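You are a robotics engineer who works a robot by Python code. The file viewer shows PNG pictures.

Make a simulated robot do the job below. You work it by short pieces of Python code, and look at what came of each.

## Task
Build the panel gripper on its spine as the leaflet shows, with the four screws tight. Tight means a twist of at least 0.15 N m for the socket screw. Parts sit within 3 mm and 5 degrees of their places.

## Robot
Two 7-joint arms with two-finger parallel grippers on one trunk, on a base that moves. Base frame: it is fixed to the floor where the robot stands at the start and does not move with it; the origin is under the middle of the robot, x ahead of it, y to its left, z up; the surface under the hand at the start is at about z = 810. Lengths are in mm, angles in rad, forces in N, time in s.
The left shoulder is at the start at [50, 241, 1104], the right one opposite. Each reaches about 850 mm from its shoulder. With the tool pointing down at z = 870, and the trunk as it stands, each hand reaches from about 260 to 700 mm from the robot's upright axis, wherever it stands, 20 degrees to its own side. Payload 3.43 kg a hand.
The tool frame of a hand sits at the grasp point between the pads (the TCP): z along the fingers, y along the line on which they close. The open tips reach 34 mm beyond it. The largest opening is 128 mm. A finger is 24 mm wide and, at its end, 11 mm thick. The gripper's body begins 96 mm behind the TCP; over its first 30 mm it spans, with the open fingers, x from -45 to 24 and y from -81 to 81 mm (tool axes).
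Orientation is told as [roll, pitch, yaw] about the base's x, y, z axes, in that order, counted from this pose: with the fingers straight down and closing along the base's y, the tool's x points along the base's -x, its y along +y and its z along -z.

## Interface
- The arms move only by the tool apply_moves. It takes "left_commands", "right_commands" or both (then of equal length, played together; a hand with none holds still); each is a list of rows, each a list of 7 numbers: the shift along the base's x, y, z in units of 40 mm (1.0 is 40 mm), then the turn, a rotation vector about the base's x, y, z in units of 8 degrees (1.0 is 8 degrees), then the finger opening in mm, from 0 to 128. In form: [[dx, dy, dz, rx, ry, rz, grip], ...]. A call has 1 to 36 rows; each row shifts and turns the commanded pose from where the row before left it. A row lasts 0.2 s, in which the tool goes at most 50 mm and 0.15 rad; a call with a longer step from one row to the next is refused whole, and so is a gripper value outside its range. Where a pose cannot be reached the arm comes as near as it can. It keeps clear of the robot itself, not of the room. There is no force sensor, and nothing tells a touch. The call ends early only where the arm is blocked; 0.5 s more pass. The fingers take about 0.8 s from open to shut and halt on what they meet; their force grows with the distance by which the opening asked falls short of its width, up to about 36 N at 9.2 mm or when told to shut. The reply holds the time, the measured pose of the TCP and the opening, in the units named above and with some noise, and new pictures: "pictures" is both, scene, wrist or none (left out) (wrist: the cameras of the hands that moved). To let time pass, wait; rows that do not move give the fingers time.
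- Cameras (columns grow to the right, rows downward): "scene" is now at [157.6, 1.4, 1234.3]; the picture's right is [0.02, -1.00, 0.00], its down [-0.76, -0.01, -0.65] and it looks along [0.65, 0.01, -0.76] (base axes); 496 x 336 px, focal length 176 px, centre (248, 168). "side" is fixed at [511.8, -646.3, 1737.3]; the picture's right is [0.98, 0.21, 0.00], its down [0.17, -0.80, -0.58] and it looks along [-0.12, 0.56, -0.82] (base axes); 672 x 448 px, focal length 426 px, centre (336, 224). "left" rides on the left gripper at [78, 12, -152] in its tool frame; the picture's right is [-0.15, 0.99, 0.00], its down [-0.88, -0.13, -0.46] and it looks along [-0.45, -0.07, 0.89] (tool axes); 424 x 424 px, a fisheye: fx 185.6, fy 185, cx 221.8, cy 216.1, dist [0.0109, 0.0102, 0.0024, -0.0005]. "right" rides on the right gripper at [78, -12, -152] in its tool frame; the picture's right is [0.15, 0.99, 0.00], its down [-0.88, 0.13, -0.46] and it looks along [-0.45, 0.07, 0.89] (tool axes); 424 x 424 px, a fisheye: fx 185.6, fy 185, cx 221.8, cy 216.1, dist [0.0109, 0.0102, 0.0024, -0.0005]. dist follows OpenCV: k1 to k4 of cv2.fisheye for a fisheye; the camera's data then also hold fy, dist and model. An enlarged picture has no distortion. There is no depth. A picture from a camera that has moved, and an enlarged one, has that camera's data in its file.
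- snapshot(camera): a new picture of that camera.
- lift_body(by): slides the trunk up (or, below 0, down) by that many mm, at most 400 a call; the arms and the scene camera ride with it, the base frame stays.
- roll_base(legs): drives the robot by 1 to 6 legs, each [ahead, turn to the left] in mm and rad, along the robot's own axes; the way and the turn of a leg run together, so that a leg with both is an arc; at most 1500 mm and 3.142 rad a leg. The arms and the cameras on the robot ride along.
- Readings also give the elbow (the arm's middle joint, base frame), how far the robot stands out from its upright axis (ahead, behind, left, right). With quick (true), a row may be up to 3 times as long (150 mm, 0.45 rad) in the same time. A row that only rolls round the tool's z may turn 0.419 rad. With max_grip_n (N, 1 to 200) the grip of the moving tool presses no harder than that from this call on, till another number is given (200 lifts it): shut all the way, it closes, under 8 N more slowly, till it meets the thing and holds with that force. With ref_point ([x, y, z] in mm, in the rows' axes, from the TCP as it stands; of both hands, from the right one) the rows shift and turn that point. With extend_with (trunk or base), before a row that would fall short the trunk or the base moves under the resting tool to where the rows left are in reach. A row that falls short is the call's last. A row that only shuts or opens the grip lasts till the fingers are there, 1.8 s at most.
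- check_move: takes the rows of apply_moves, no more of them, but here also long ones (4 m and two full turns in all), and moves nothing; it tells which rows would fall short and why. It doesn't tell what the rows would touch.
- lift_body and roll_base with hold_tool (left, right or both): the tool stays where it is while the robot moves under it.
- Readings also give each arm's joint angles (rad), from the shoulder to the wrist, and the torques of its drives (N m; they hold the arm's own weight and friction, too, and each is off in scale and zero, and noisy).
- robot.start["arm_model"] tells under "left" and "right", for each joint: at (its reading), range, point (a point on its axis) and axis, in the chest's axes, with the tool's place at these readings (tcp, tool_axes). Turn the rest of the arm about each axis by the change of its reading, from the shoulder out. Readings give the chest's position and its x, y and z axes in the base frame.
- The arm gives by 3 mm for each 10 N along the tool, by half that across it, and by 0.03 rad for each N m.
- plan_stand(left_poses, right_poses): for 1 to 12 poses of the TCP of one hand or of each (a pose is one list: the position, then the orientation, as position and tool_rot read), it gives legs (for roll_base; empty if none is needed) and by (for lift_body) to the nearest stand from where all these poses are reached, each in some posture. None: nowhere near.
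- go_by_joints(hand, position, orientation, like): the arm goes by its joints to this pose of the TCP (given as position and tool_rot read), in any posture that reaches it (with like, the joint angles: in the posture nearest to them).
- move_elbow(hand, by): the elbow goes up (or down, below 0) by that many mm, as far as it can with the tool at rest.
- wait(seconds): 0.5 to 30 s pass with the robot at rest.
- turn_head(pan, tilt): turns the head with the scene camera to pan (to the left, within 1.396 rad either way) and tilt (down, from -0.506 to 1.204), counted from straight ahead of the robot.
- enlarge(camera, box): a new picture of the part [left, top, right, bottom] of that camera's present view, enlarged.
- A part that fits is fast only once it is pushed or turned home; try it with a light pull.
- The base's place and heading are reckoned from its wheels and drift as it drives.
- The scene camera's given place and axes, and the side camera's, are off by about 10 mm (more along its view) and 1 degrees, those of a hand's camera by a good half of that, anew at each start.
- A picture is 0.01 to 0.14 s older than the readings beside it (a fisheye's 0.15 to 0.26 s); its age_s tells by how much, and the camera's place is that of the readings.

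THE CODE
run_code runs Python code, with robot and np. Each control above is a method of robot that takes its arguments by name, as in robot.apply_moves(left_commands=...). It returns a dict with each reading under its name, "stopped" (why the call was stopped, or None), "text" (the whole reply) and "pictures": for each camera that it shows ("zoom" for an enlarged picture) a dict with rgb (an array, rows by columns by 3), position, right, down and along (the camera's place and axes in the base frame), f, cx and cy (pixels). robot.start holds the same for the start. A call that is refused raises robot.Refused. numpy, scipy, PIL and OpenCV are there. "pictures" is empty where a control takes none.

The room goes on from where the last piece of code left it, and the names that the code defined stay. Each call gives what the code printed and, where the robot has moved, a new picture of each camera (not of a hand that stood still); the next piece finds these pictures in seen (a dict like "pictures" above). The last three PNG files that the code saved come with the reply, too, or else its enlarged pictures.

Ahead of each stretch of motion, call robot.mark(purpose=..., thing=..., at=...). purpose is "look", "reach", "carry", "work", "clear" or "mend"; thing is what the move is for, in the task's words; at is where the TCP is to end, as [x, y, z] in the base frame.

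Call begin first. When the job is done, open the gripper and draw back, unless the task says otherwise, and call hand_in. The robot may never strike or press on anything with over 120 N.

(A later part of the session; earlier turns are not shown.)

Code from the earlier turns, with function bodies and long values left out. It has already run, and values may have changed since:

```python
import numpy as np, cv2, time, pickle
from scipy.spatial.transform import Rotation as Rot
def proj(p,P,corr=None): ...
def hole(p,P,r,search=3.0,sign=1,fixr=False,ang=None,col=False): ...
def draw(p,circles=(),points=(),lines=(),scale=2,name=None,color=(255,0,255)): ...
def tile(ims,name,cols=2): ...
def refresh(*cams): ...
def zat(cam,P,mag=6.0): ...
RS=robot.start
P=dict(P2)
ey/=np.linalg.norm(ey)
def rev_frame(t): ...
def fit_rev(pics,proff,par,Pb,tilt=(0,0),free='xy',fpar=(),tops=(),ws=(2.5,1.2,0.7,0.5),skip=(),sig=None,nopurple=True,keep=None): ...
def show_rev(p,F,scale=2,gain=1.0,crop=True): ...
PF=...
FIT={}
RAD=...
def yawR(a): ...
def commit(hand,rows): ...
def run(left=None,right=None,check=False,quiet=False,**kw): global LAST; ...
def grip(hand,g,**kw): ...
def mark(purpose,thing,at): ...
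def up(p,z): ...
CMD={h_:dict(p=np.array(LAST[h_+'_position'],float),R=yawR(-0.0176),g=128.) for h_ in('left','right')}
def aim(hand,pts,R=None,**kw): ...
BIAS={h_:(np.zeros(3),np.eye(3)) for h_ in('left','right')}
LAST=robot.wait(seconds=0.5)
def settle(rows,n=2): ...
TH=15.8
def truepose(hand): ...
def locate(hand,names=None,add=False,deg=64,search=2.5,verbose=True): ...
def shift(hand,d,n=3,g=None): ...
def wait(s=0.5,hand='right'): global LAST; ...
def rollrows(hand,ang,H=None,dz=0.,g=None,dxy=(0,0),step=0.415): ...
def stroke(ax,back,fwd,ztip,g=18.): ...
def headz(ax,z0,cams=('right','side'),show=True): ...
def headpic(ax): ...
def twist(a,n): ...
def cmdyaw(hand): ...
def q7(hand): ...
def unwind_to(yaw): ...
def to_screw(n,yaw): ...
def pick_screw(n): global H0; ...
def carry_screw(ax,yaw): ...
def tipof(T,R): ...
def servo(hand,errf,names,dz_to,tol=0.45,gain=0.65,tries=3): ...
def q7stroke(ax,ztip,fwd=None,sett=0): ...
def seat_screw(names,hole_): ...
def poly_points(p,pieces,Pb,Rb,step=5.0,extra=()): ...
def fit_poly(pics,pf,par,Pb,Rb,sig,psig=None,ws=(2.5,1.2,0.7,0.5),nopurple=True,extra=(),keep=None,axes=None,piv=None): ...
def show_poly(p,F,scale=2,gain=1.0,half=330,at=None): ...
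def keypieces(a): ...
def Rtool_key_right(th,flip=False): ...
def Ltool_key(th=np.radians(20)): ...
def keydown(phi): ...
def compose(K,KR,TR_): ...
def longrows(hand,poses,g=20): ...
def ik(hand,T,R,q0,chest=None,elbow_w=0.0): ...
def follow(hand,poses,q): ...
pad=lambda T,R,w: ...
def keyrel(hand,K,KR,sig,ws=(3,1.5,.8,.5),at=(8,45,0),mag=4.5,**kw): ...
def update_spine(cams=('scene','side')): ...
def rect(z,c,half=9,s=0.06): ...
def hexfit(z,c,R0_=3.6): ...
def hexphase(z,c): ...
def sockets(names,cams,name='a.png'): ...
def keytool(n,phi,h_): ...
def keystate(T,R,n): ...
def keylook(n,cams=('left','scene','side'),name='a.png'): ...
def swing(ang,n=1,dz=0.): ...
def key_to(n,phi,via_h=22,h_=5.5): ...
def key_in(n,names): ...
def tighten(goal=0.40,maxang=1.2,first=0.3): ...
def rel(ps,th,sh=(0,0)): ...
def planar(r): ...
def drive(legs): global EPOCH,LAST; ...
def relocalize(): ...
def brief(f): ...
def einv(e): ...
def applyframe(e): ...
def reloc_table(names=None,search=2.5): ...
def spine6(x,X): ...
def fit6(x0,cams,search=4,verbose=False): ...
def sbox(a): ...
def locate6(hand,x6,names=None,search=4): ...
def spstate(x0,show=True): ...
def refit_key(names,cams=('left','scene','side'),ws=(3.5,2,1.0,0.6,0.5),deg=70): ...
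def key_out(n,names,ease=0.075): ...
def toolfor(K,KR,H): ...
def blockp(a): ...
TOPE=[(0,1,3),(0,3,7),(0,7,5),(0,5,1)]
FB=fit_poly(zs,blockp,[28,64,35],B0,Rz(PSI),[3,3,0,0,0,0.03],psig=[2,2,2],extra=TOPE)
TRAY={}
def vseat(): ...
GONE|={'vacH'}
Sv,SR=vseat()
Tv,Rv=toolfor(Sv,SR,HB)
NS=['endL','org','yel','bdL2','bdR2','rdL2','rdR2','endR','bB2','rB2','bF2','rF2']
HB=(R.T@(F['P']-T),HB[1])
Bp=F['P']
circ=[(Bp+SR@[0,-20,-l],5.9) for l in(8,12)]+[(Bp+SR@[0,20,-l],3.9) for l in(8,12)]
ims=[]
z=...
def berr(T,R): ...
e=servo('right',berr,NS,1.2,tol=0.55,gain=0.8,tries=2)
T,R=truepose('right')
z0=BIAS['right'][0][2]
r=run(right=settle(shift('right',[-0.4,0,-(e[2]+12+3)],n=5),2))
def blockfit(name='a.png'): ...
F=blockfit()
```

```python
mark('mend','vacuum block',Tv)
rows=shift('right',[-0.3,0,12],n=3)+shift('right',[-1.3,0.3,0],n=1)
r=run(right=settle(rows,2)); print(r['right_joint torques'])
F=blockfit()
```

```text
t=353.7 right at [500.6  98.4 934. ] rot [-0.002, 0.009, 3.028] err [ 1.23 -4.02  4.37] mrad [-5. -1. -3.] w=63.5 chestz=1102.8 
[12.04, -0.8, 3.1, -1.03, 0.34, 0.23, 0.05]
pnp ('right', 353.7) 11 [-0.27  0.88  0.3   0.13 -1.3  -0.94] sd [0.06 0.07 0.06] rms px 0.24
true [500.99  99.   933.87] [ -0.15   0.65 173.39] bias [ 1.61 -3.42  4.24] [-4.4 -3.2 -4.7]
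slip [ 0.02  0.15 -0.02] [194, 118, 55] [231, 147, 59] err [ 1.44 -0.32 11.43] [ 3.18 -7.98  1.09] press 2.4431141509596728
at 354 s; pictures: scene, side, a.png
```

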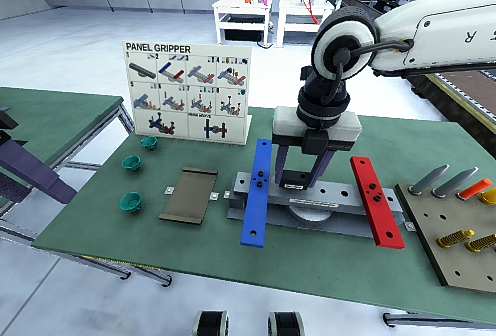

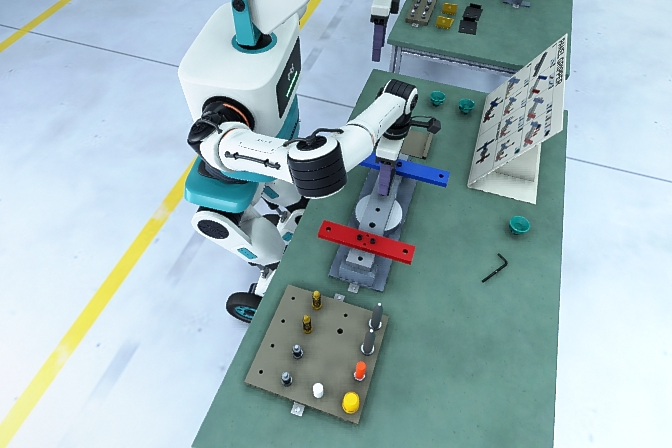

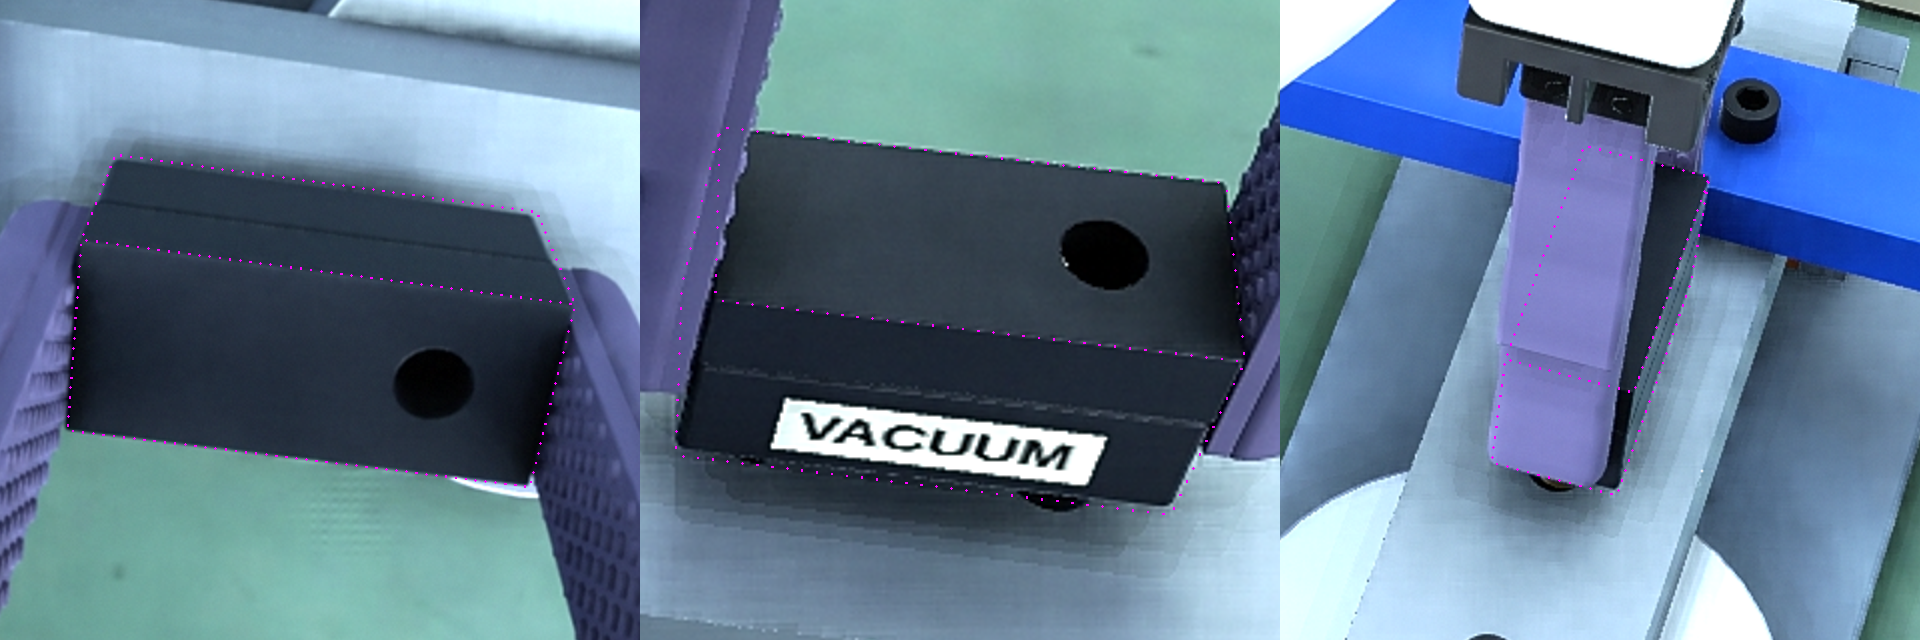

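```python
r=run(right=settle(shift('right',[0,0.2,1.5],n=1),2)); print(r['right_joint torques'])
F=blockfit()
```

```text
t=354.5 right at [499.8  97.8 932.2] rot [-0.005, 0.002, 3.027] err [ 0.43 -4.82  1.07] mrad [-1.  6. -4.] w=63.5 chestz=1102.8 
[14.55, -0.55, 4.41, -2.09, -0.02, 0.13, 0.06]
pnp ('right', 354.5) 11 [ 0.19  0.55  0.01 -0.64 -0.49 -1.1 ] sd [0.06 0.07 0.06] rms px 0.2
true [499.68  98.75 932.21] [ -0.27   0.27 173.35] bias [ 0.31 -3.87  1.08] [-1.5  3.2 -5.4]
slip [ 0.08  0.11 -0.11] [203, 120, 53] [232, 147, 59] err [-0.12 -0.47  9.68] [ 5.21 -4.67  0.6 ] press -0.7153618529590631
at 355 s; pictures: scene, side, a.png
```

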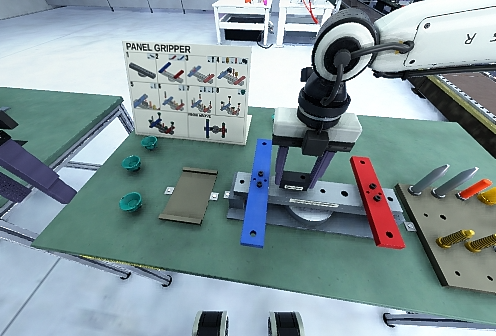

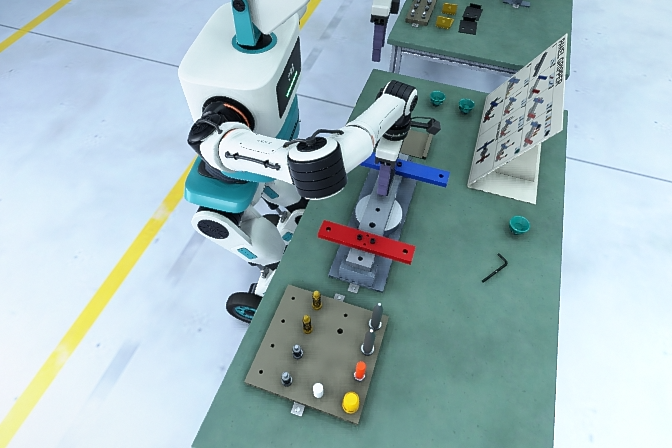

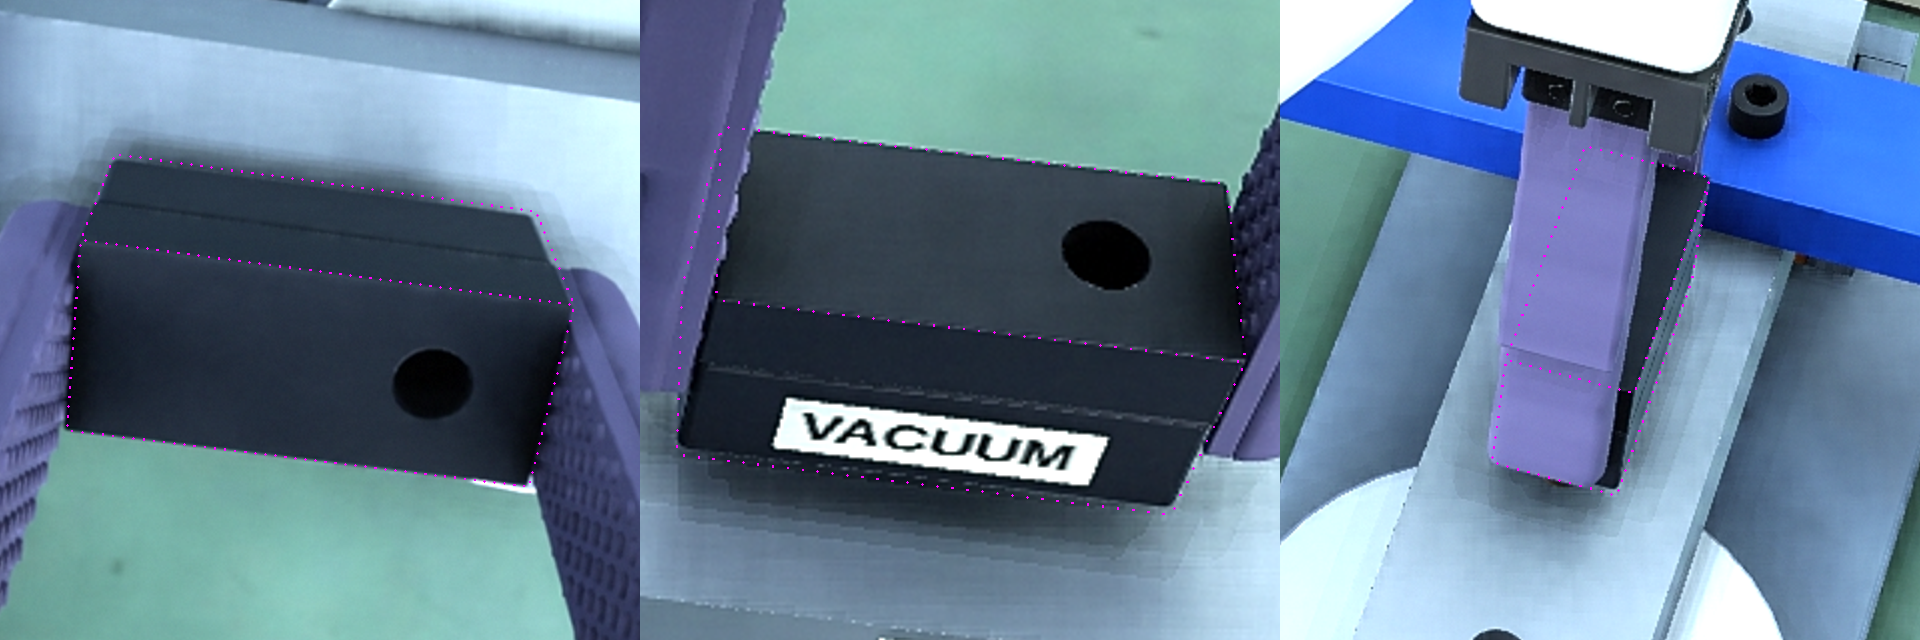

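```python
mark('work','vacuum block',Tv)
z0=1.3
r=run(right=settle(shift('right',[0,0.2,-13.5],n=5),2)); print(r['right_joint torques'])
F=blockfit()
```

```text
t=356.0 right at [500.3  99.5 922.5] rot [0.002, 0.002, 3.026] err [ 0.93 -3.32  4.87] mrad [-8.  7. -5.] w=63.5 chestz=1102.8 
[11.71, -0.77, 3.01, -1.2, 0.28, 0.11, -0.03]
pnp ('right', 356.0) 10 [-0.35  0.93  0.11 -1.03 -0.4  -1.91] sd [0.05 0.07 0.06] rms px 0.25
true [499.84  99.22 921.97] [  0.07   0.34 173.35] bias [ 0.46 -3.6   4.34] [-7.5  2.7 -5.5]
slip [-0.1   0.13  0.03] [175, 108, 52] [242, 118, 57] err [-0.12 -0.27 -0.42] [0.73 1.45 0.28] press 3.042302189708562
at 356 s; pictures: scene, right, side, a.png
```

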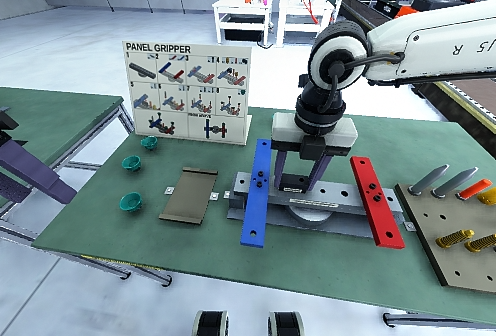

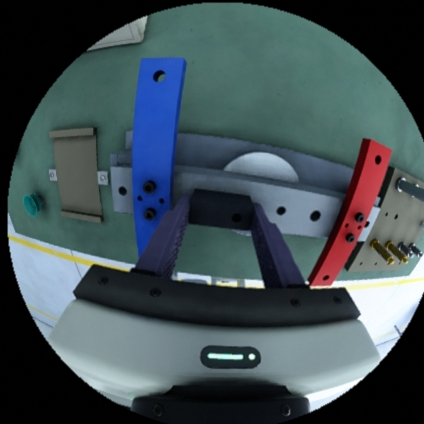

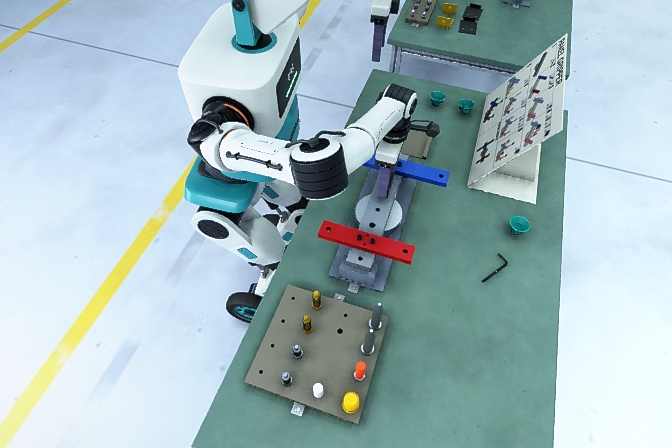

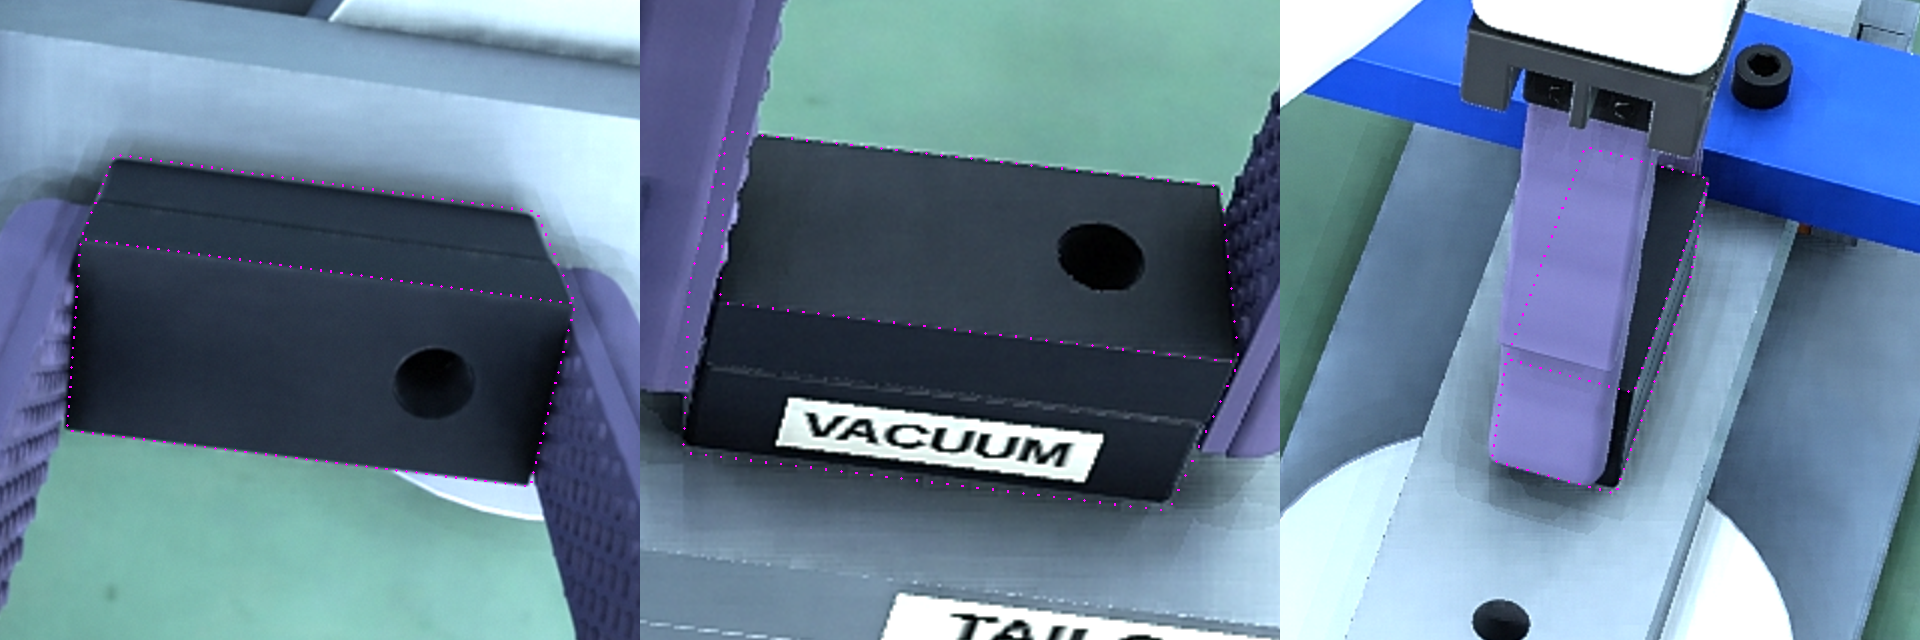

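```python
r=run(right=settle(shift('right',[0,0,6],n=2),2)); print(r['right_joint torques'])
F=blockfit()
```

```text
t=356.9 right at [500.4  99.5 922.5] rot [0.0, 0.0, 3.026] err [ 1.03 -3.32 -1.13] mrad [-6.  8. -5.] w=63.5 chestz=1102.7 
[16.13, -0.03, 4.7, -2.27, -0.3, 0.78, -0.02]
pnp ('right', 356.9) 10 [-0.3   0.96  0.1  -1.01 -0.55 -2.08] sd [0.05 0.06 0.06] rms px 0.22
true [499.88  99.2  922.02] [  0.05   0.3  173.35] bias [ 0.5  -3.62 -1.61] [-7.1  3.2 -5.6]
slip [-0.14  0.18 -0.02] [168, 106, 53] [243, 120, 57] err [-0.14 -0.22 -0.42] [0.89 2.51 0.33] press -2.909618447693606
at 357 s; pictures: scene, side, a.png
```

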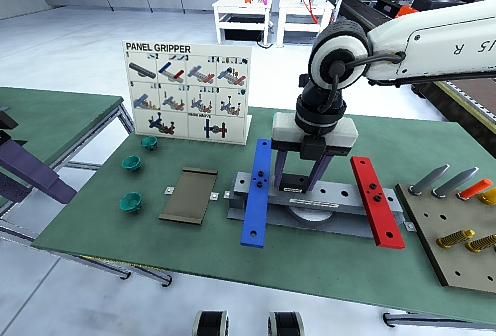

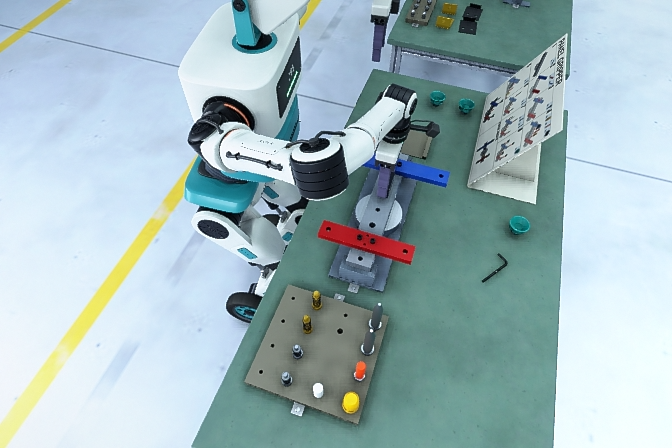

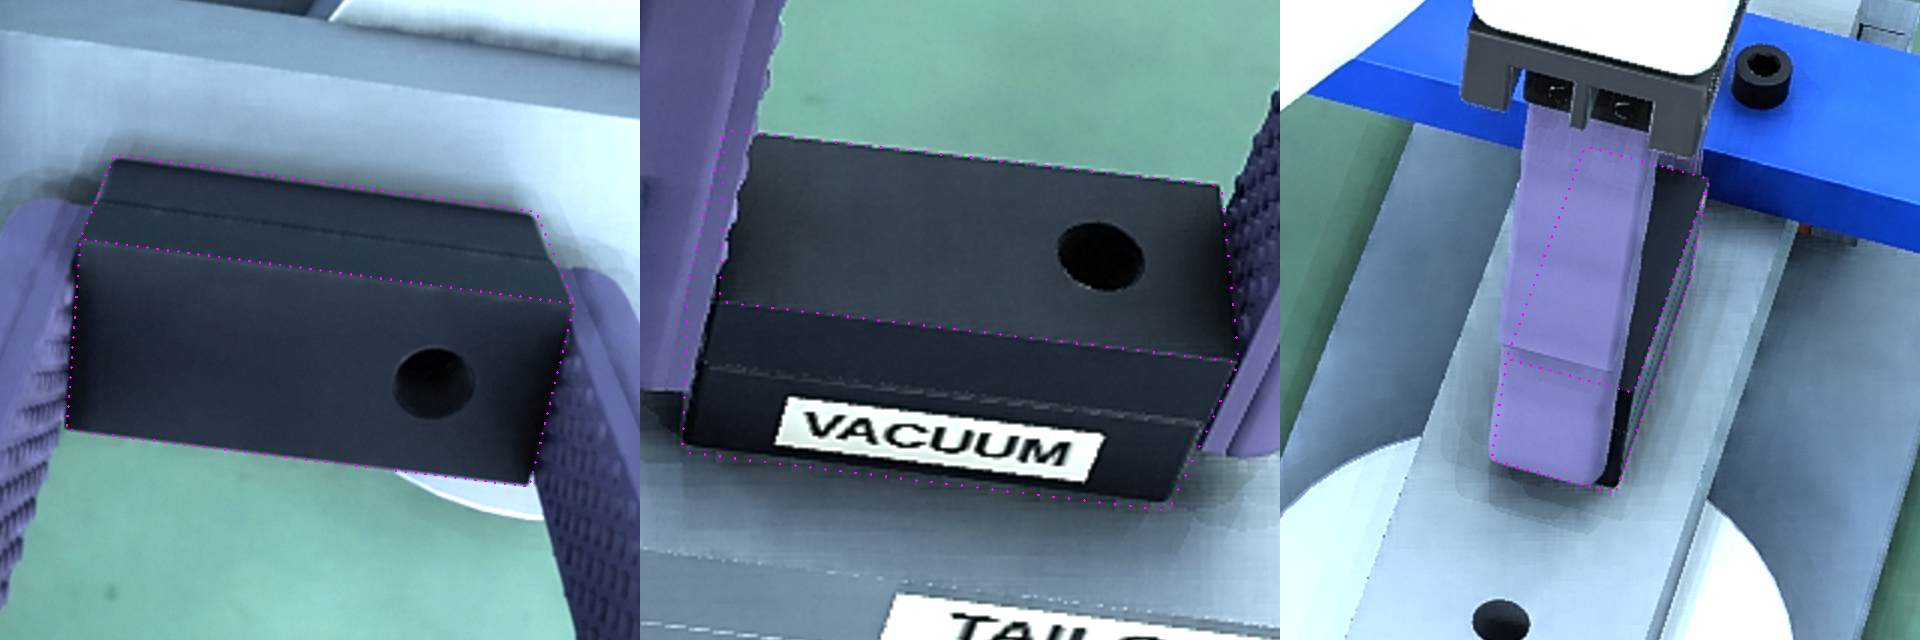

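```python
ZT=816.4
PART={ # name: tray point, profile key, TCP height over its base, width, top, widest radius
 'yel':dict(t='yelT',k='yel',h=53,w=30,top=47.5,r=17),'org':dict(t='orgT',k='org',h=82,w=18,top=72,r=14),'wht':dict(t='whtT',k='wht',h=50,w=20,top=40,r=10),
 'pin1':dict(t='pin1',k='pin',h=92,w=21,top=112,r=14),'pin2':dict(t='pin2',k='pin',h=92,w=21,top=112,r=14),
 'g1':dict(t='g1',k='g',h=66,w=17,top=72.5,r=11),'g2':dict(t='g2',k='g',h=66,w=17,top=72.5,r=11),'w1':dict(t='w1',k='w',h=50,w=17,top=51,r=11),'w2':dict(t='w2',k='w',h=50,w=17,top=51,r=11)}
PAR={'yel':TRAY['yelT']['par'],'org':TRAY['orgT']['par'],'wht':TRAY['whtT']['par'],'pin':FIT['pin']['par'],'g':FIT['g']['par'],'w':FIT['w']['par']}
WHERE={n:up(P[p['t']],ZT) for n,p in PART.items()}
def obstacles(skip=()):
    O=[(n,*WHERE[n][:2],PART[n]['r'],WHERE[n][2]+PART[n]['top']) for n in PART if n not in skip]
    for n in('sLb','sLf','sRb','sRf'): O.append((n,*P[n][:2],7,899.5))
    if 'block' not in skip:
        for s in(-18,0,18): O.append(('block',*(vseat()[0]+ey*s)[:2],17,910))
    for a,b,nm in(('bF2','bB2','blue'),('rF2','rB2','red')):
        if nm not in skip:
            for s in np.linspace(0,1,12): O.append((nm,*(P[a]*(1-s)+P[b]*s)[:2],24,891.4))
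    O+=[o for o in EXTRA if o[0] not in skip]
    return O
EXTRA=[]
def hullpts(g,held=None):
    Q=[]
    for s in(-1,1):
        for z,t in((34,11),(8,12),(7,16),(-30,19),(-96,26)):
            for x in(-12,0,12): Q+=[(x,s*g/2,z),(x,s*(g/2+t),z)]
    Q+=[(x,y,-96) for x in(-45,-10,24) for y in np.linspace(-81,81,12)]+[(x,y,-122) for x in(50,78,106) for y in(-40,-12,0,12,40)]
    if held is not None:
        d,r=held; Q+=[(r*np.cos(a),r*np.sin(a),d) for a in np.arange(8)*np.pi/4]
    return np.array(Q,float)
def clearance(hand,rows,skip=(),held=None,show=3,start=None):
    c=dict(CMD[hand] if start is None else start); O=obstacles(skip); A=np.array([o[1:] for o in O]); best={}; g=c['g']; b=BIAS[hand][0]
    for i,r in enumerate(rows):
        for k in range(4):
            c['p']=c['p']+np.array(r[:3])*10; c['R']=Rot.from_rotvec(np.radians(np.array(r[3:6])*2)).as_matrix()@c['R']
            Q=c['p']+b+hullpts(max(r[6],HELDW if held else 0),held)@c['R'].T
            d=np.maximum(np.linalg.norm(Q[:,None,:2]-A[None,:,:2],axis=2)-A[:,2],Q[:,None,2]-A[None,:,3]).min(0)
            for o,v in zip(O,d):
                if o[0] not in best or v<best[o[0]][0]: best[o[0]]=(round(float(v),1),i)
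    print('rows',len(rows),'clearance',sorted(best.items(),key=lambda t:t[1])[:show]); return min(v[0] for v in best.values())
HELDW=20
def NTRAY(): return [n for n in ['g1','g2','w1','w2','pin1','pin2','yelT','endR','rF2','rB2','yel','rdR2','rdL2']+TH if n not in GONE]
TH=[]
def reach_rows(n,yaw,zvia,rise=40,above=3,g=None,via=()):
    p=PART[n]; R=yawR(np.radians(yaw)); G=WHERE[n]+[0,0,p['h']]; H_=WHERE[n]+[0,0,p['top']+34+above]
    H_[2]=min(H_[2],G[2]+30); c=CMD['right']; b=BIAS['right'][0]
    rows=aim('right',[up(c['p']+b,zvia),*via,up(G,zvia),H_],R=R,grip=p['w']+18 if g is None else g,v=44,blend=[rise]+[60]*len(via)+[45],rot=(0.12,0.8),gspan=(0.2,1))
    return rows,G,R
BT=(np.array([0.,-3.5,1.3]),Rot.from_rotvec([-0.010,0.005,-0.009]).as_matrix())
BIAS['right']=BT
c=CMD['right']; sv=dict(c); c['g']=76.
rows,G,RP=reach_rows('yel',160,985); clearance('right',rows,skip=('block','yel')); c.update(sv)
print((c['p']+np.cumsum(np.array(rows)[:,:3]*40,0)).round(0), np.array(rows)[:,6])
```

```text
rows 18 clearance [('org', (4.4, 17)), ('blue', (4.9, 0)), ('sLf', (21.0, 0))]
[[ 499.  103.  933.]
 [ 499.  101.  956.]
 [ 500.   74.  980.]
 [ 501.   32.  984.]
 [ 502.  -10.  984.]
 [ 504.  -52.  984.]
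 [ 505.  -95.  984.]
 [ 506. -137.  984.]
 [ 507. -180.  984.]
 [ 508. -222.  984.]
 [ 509. -264.  984.]
 [ 511. -307.  984.]
 [ 512. -349.  984.]
 [ 513. -391.  981.]
 [ 514. -425.  958.]
 [ 514. -430.  926.]
 [ 514. -430.  906.]
 [ 514. -430.  898.]] [76. 76. 76. 76. 48. 48. 48. 48. 48. 48. 48. 48. 48. 48. 48. 48. 48. 48.]
at 357 s; pictures: none, as the robot has not moved
```

```python
GONE|={'v1','v2'}
P['tv1']=up(FB['P']+FB['R']@[0,20.12,0],ZT); P['tv2']=up(FB['P']+FB['R']@[-0.04,-19.87,0],ZT); RAD['tv1']=4.5; RAD['tv2']=6.5; TH=['tv1','tv2']
mark('clear','vacuum block',CMD['right']['p']+[0,0,50])
grip('right',76)
def go_reach(n,thing,yaw,zvia,skip=(),minc=3,**kw):
    global G,RP
    rows,G,RP=reach_rows(n,yaw,zvia,**kw)
    assert clearance('right',rows,skip=tuple(skip)+(n,))>minc
    mark('reach',thing,G)
    r=run(right=settle(rows,2),check=True); print(r['right_joint angles'])
    T,R=locate('right',NTRAY(),deg=70,search=3.5); print('off',RP.T@(T-G))
go_reach('yel','yellow sensor',135,988,skip=('block',))
```

```text
t=357.7 right at [500.4  96.9 924.1] rot [0.0, 0.002, 3.026] err [ 1.03 -5.92  0.47] mrad [-6.  6. -5.] w=76.5 chestz=1102.9 
rows 18 clearance [('blue', (4.9, 0)), ('org', (11.6, 17)), ('sLf', (21.0, 0))]
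t=361.8 right at [ 516.3 -434.5  898.7] rot [-0.003, -0.008, 2.36] err [ 2.38 -4.77  0.6 ] mrad [-2.  9. -5.] w=47.5 chestz=1105.8 
[2.019, 1.332, -2.075, 1.091, -1.44, 1.566, 0.531]
pnp ('right', 361.8) 1 [ 0.25  0.28  0.73  2.88 -0.46 -0.78] sd [0.69 0.89 0.79] rms px 0.02
true [ 515.57 -434.09  899.49] [ -0.47  -0.5  135.09] bias [ 1.65 -4.36  1.39] [ 1.9  5.5 -7.4]
off [  1.78  -0.56 -30.09]
at 362 s; pictures: scene, right, side, 1700_zoom.png, 1701_zoom.png, 1702_zoom.png
```

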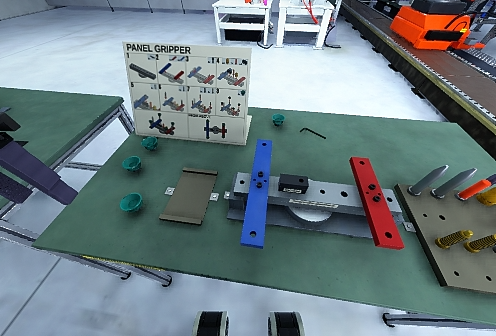

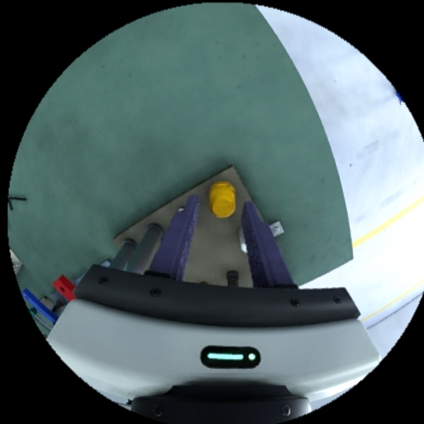

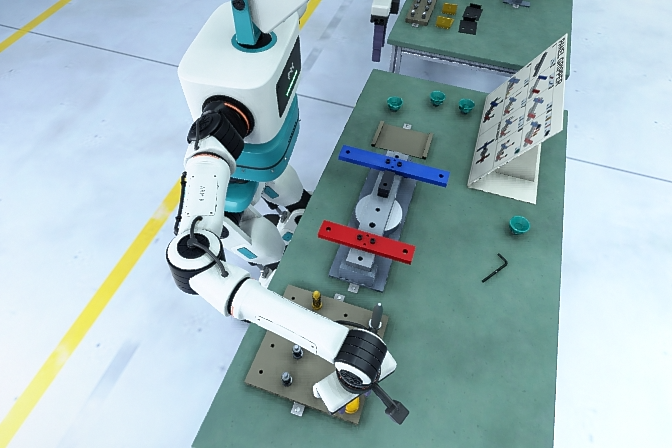

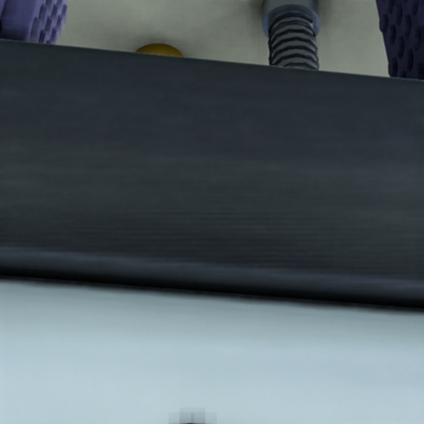

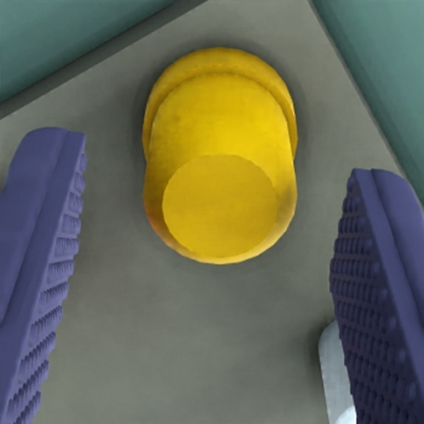

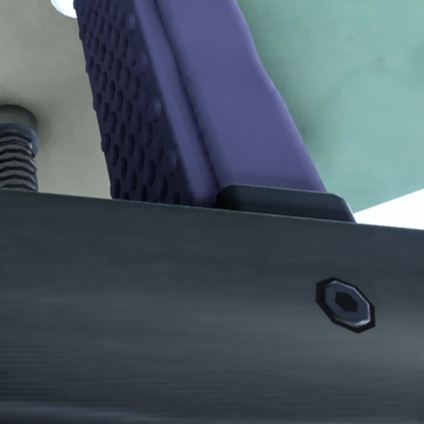

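```python
def partfit(n,Pb,Ax,cams,free='xyzab',sig=(2,2,1.5,.03,.03),name='a.png',ws=(2.0,1.2,0.7,0.5),hand='right',mid=None,skip=()):
    k=PART[n]['k'] if n in PART else 'cup'; par=PAR[k]; prof=np.array(PF[k][0](par)); zm=(prof[:,1].min()+prof[:,1].max())/2 if mid is None else mid
    refresh(*[c for c in cams if c!=hand])
    pics=[zat(c,Pb+Ax*zm,{'right':3.6,'left':3.6,'scene':5,'side':6}[c] if c==hand or c in('scene','side') else 6) for c in cams]
    F=fit_rev(pics,PF[k][0],par,Pb,tilt=(-Ax[1],Ax[0]),free=free,tops=TOPS.get(k,()),sig=sig,ws=ws,skip=skip)
    F['Ax']=rev_frame(F['tilt'])[:,2]
    if name: tile([show_rev(p,F,2,1.3) for p in pics],name,4)
    return F
TOPS={'yel':(4,),'org':(2,),'wht':(2,),'pin':(4,),'g':(6,),'w':(6,),'cup':(6,)}
def take(n):
    global HP,HELDW
    r=run(right=aim('right',[G],R=RP,n=4)+[[0,0,0,0,0,0,0.]]); HELDW=r['right_width']
    assert abs(HELDW-PART[n]['w'])<3.5
    try: T,R=locate('right',[m for m in NTRAY() if m!=PART[n]['t']],deg=70)
    except IndexError: T,R=truepose('right'); print('no landmarks')
    F=partfit(n,WHERE[n],np.array([0,0,1.]),('right',),free='xy')
    HP=(R.T@(F['P']-T),R.T@F['Ax']); print('in hand',HP[0],HP[1]*1000,F['P']-WHERE[n],F['n'],F['N'],F['rms'])
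    GONE.add(PART[n]['t'])
take('yel')
```

```text
t=363.6 right at [ 512.7 -432.1  870.9] rot [0.01, 0.003, 2.361] err [ 0.43 -3.23  2.89] mrad [-7. 10. -3.] w=28.6 chestz=1105.8 
pnp ('right', 363.6) 1 [-1.33  0.11  0.89  0.99 -0.83  1.46] sd [0.45 0.81 0.5 ] rms px 0.03
true [ 511.1  -431.57  869.46] [  0.42   0.23 135.28] bias [-1.17 -2.7   1.45] [-6.1  7.9 -2.6]
in hand [ 2.3  -0.22 53.07] [   3.96    7.36 -999.97] [-1.15 -0.23  0.  ] [81] [93] [0.59]
at 364 s; pictures: scene, right, side, a.png
```

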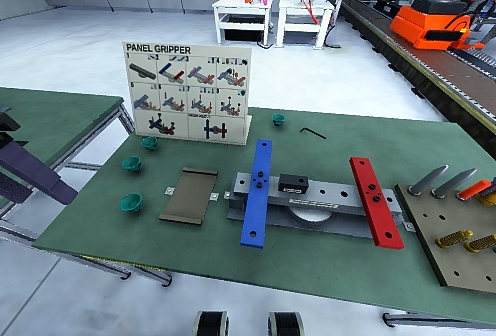

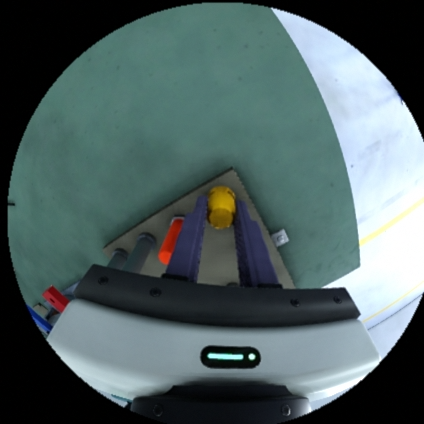

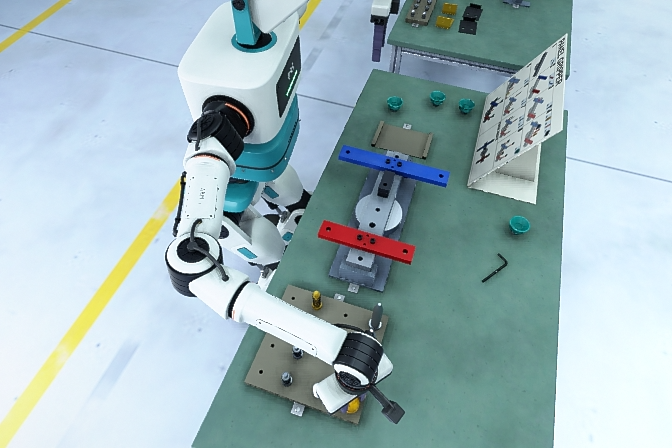

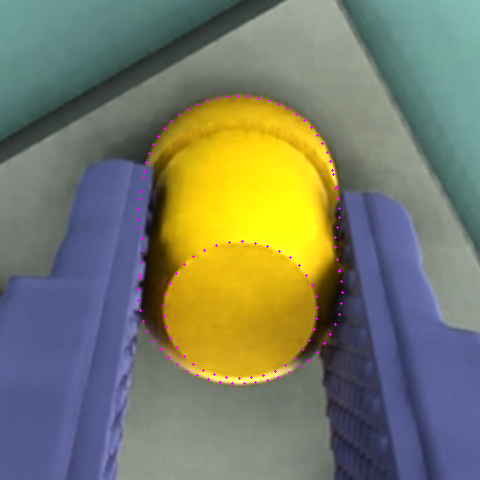

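```python
def NSP(): return [n for n in ['endL','org','yel','bdL2','bdR2','rdL2','rdR2','endR','bB2','rB2','bF2','rF2','vacS'] if n not in GONE and n in P]
BS=(np.array([-0.5,-3.5,1.6]),Rot.from_rotvec([-0.005,0.005,-0.005]).as_matrix())
def align(R,a):
    v=R@a; w=np.cross(v,[0,0,1.]); return Rot.from_rotvec(w).as_matrix()@R
def carry(n,thing,hole_,yaw,zvia,hover=26,via=(),skip=(),minc=6,bias=None,cams=('right','scene','side'),peg=13):
    global SEAT,RS,TS
    SEAT=P[hole_].copy(); RS=align(yawR(np.radians(yaw)),HP[1]); TS=SEAT-RS@HP[0]
    c=CMD['right']; sv=dict(c); T0=c['p']+BIAS['right'][0]; bsv=BIAS['right']
    lift=[[0,0,4/40,0,0,0,0.],[0,0,13/40,0,0,0,0.]]; commit('right',lift)
    BIAS['right']=BS if bias is None else bias
    rr=aim('right',[up(c['p']+BIAS['right'][0],zvia),*via,up(TS,zvia),TS+[0,0,hover]],R=RS,v=42,blend=[35]+[60]*len(via)+[25],rot=(0.12,0.8)); c.update(sv)
    if clearance('right',lift+rr,skip=tuple(skip)+(n,),held=(HP[0][2]+peg,PART[n]['r']))<minc: BIAS['right']=bsv; raise RuntimeError('too close')
    mark('carry',thing,TS)
    r=run(right=settle(lift+rr,2),check=True); print(r['right_joint angles'],r['right_joint torques'])
    refit(n,cams)
def refit(n,cams=('right','scene','side'),sig=(1.5,1.5,1,.02,.02),upd=True):
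    global HP
    T,R=locate('right',NSP(),deg=70,search=3.5)
    Pb,Ax=T+R@HP[0],R@HP[1]
    F=partfit(n,Pb,Ax,cams,sig=sig)
    print('slip',R.T@(F['P']-Pb),R.T@(F['Ax']-Ax)*1000,F['n'],F['N'],F['rms'])
    if upd: HP=(R.T@(F['P']-T),R.T@F['Ax'])
    print('in hand',HP[0],'base err',F['P']-SEAT,'tilt',F['Ax'][:2]*1000); return F
def pegview(F,r_,cams=('scene','side','left'),ls=(8,12,16)):
    ims=[]
    for c in cams:
        if c=='left': refresh('left'); locate('left',['cup1','cup2','cup3','endL','bF2','bB2'],deg=75,verbose=False)
        z=zat(c,F['P'],6); im=draw(z,[(F['P']-F['Ax']*l,r_) for l in ls],scale=4); u=proj(z,F['P']-F['Ax']*8)*4; ims.append(im.crop([int(u[0]-320),int(u[1]-320),int(u[0]+320),int(u[1]+320)]))
    tile(ims,'b.png',3)
carry('yel','yellow sensor','yel',145,1012)
F=refit('yel'); pegview(F,7.9)
```

```text
rows 19 clearance [('org', (12.9, 0)), ('pin2', (17.5, 8)), ('pin1', (17.5, 10))]
t=367.9 right at [485.7 -24.9 952.9] rot [0.006, 0.0, 2.526] err [ 0.39 -5.94 -0.13] mrad [ -2.   7. -10.] w=28.6 chestz=1104.3 
[2.114, 0.911, -1.934, 2.03, -1.244, 1.504, 1.679] [12.32, -3.19, 4.76, -1.85, 0.03, 0.02, 0.01]
pnp ('right', 367.9) 9 [-0.11  0.07 -0.72 -2.04 -1.92 -2.28] sd [0.08 0.07 0.08] rms px 0.17
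true [484.62 -24.48 953.94] [  0.35   0.14 144.65] bias [-0.69 -5.52  0.91] [ -3.1   5.5 -11.1]
slip [0.03 0.29 0.77] [-7.07 -7.79 -0.03] [86, 60, 44] [89, 64, 50] [0.27, 0.35, 0.56]
in hand [ 2.33  0.07 53.83] base err [-0.38 -2.19 24.54] tilt [-0.77  8.59]
pnp ('right', 367.9) 9 [-0.08  0.09 -0.75 -1.96 -2.11 -2.11] sd [0.08 0.07 0.09] rms px 0.22
true [484.65 -24.46 953.91] [  0.34   0.15 144.66] bias [-0.66 -5.5   0.88] [ -3.1   5.3 -10.9]
slip [-0.01  0.07 -0.04] [-0.8  -0.14  0.  ] [85, 58, 49] [90, 62, 56] [0.28, 0.38, 0.56]
in hand [ 2.32  0.14 53.79] base err [-0.39 -2.22 24.55] tilt [-1.54  9.09]
at 368 s; pictures: scene, right, side, a.png, b.png
```

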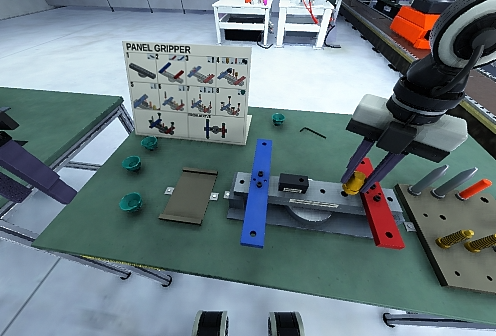

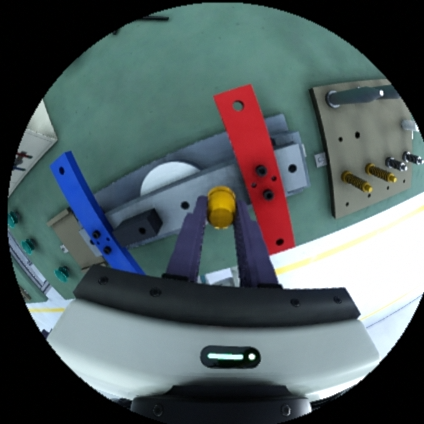

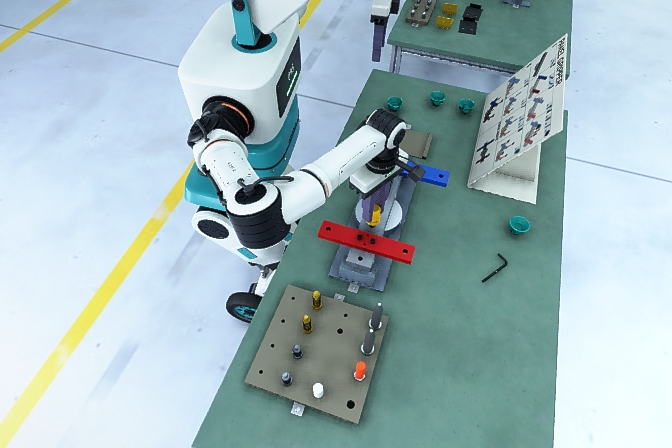

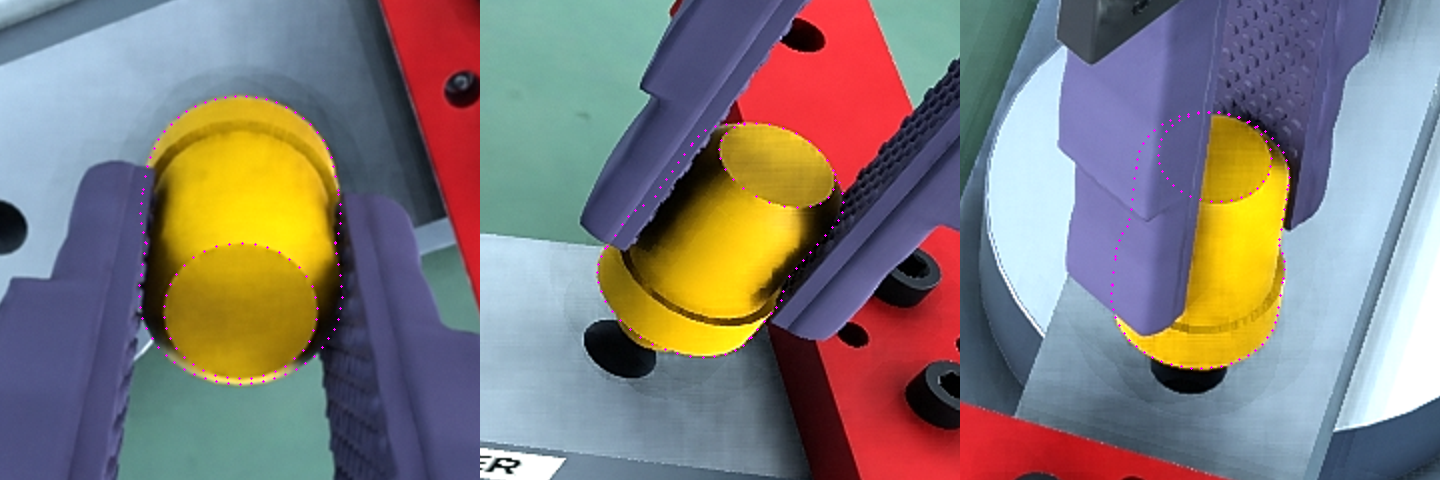

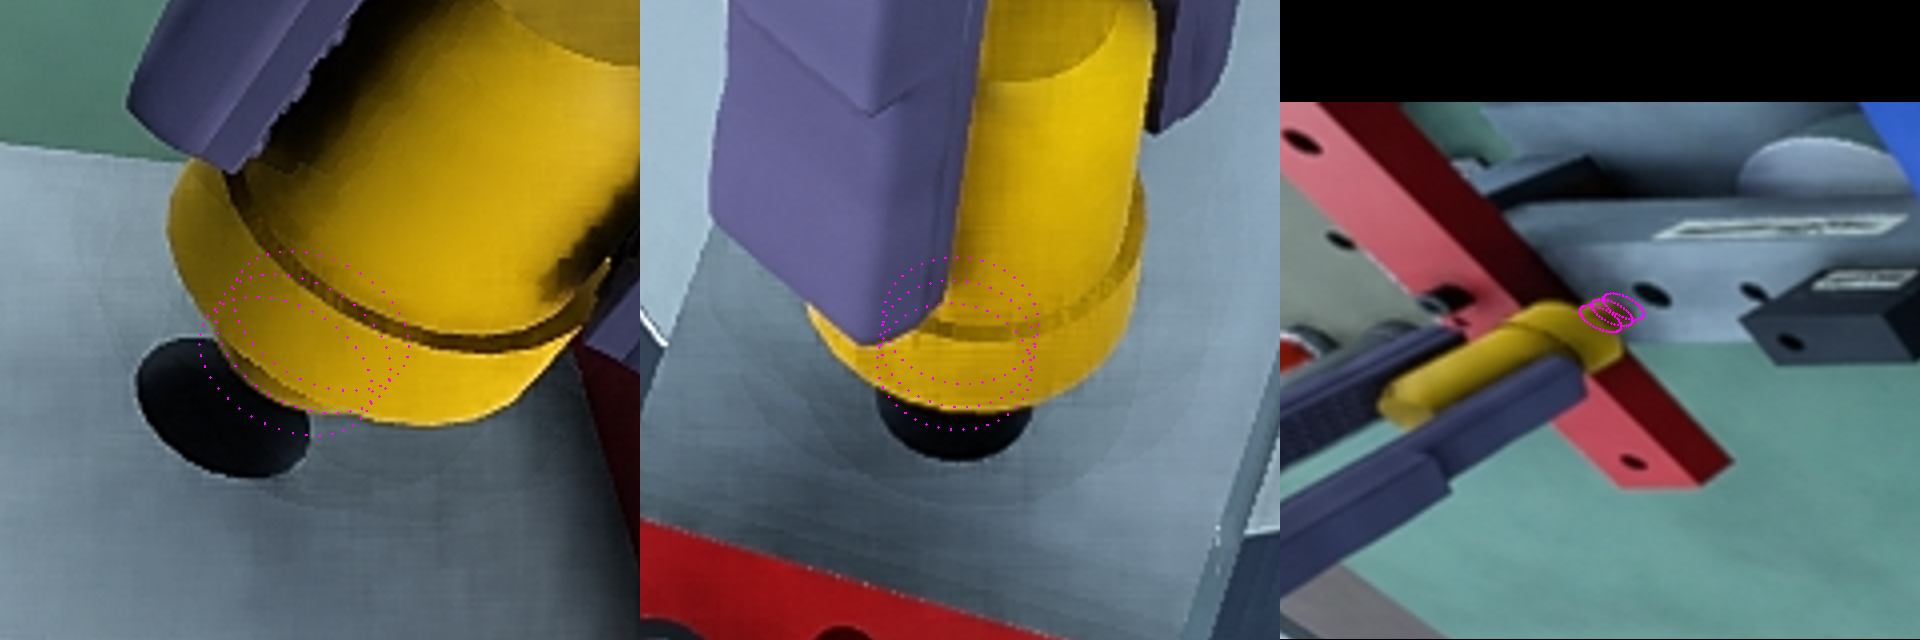

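```python
def tiperr(T,R,peg=12): return T+R@(HP[0]-HP[1]*peg)-SEAT
def step(d,n=2,peg=12,hand='right',names=None):
    run(**{hand:settle(shift(hand,d,n=n),2)},quiet=True)
    T,R=locate(hand,NSP() if names is None else names,deg=70,verbose=False); e=tiperr(T,R,peg)
    print('moved',np.array(d),'-> tip',e,'bias',BIAS[hand][0],'tq',LAST[hand+'_joint torques'][:4]); return e
def enter(peg=12,tol=0.6,depth=2.5,hand='right',names=None):
    global Z0
    e=tiperr(*truepose(hand),peg); kw=dict(peg=peg,hand=hand,names=names)
    e=step(np.r_[-0.8*e[:2],2.6-e[2]],3,**kw)
    for k in range(2):
        if np.hypot(*e[:2])<tol: break
        e=step(np.r_[-0.65*e[:2],np.clip(0.6-e[2],-1.5,-0.4)],1,**kw)
    Z0=BIAS[hand][0][2]
    e=step(np.r_[-0.5*e[:2],-depth-e[2]],2,**kw); print('press',BIAS[hand][0][2]-Z0); return e
e=enter()
```

```text
moved [ 0.3   1.86 -9.95] -> tip [-0.05 -0.05  2.47] bias [-0.58 -5.    0.75] tq [12.3, -2.09, 4.37, -1.98]
moved [ 0.02  0.02 -4.97] -> tip [ 0.12  0.2  -1.47] bias [-0.47 -4.6   1.77] tq [12.57, -3.14, 5.16, -1.79]
press 1.0200614379416493
at 370 s; pictures: scene, right, side, 1766_zoom.png, 1767_zoom.png, 1768_zoom.png
```

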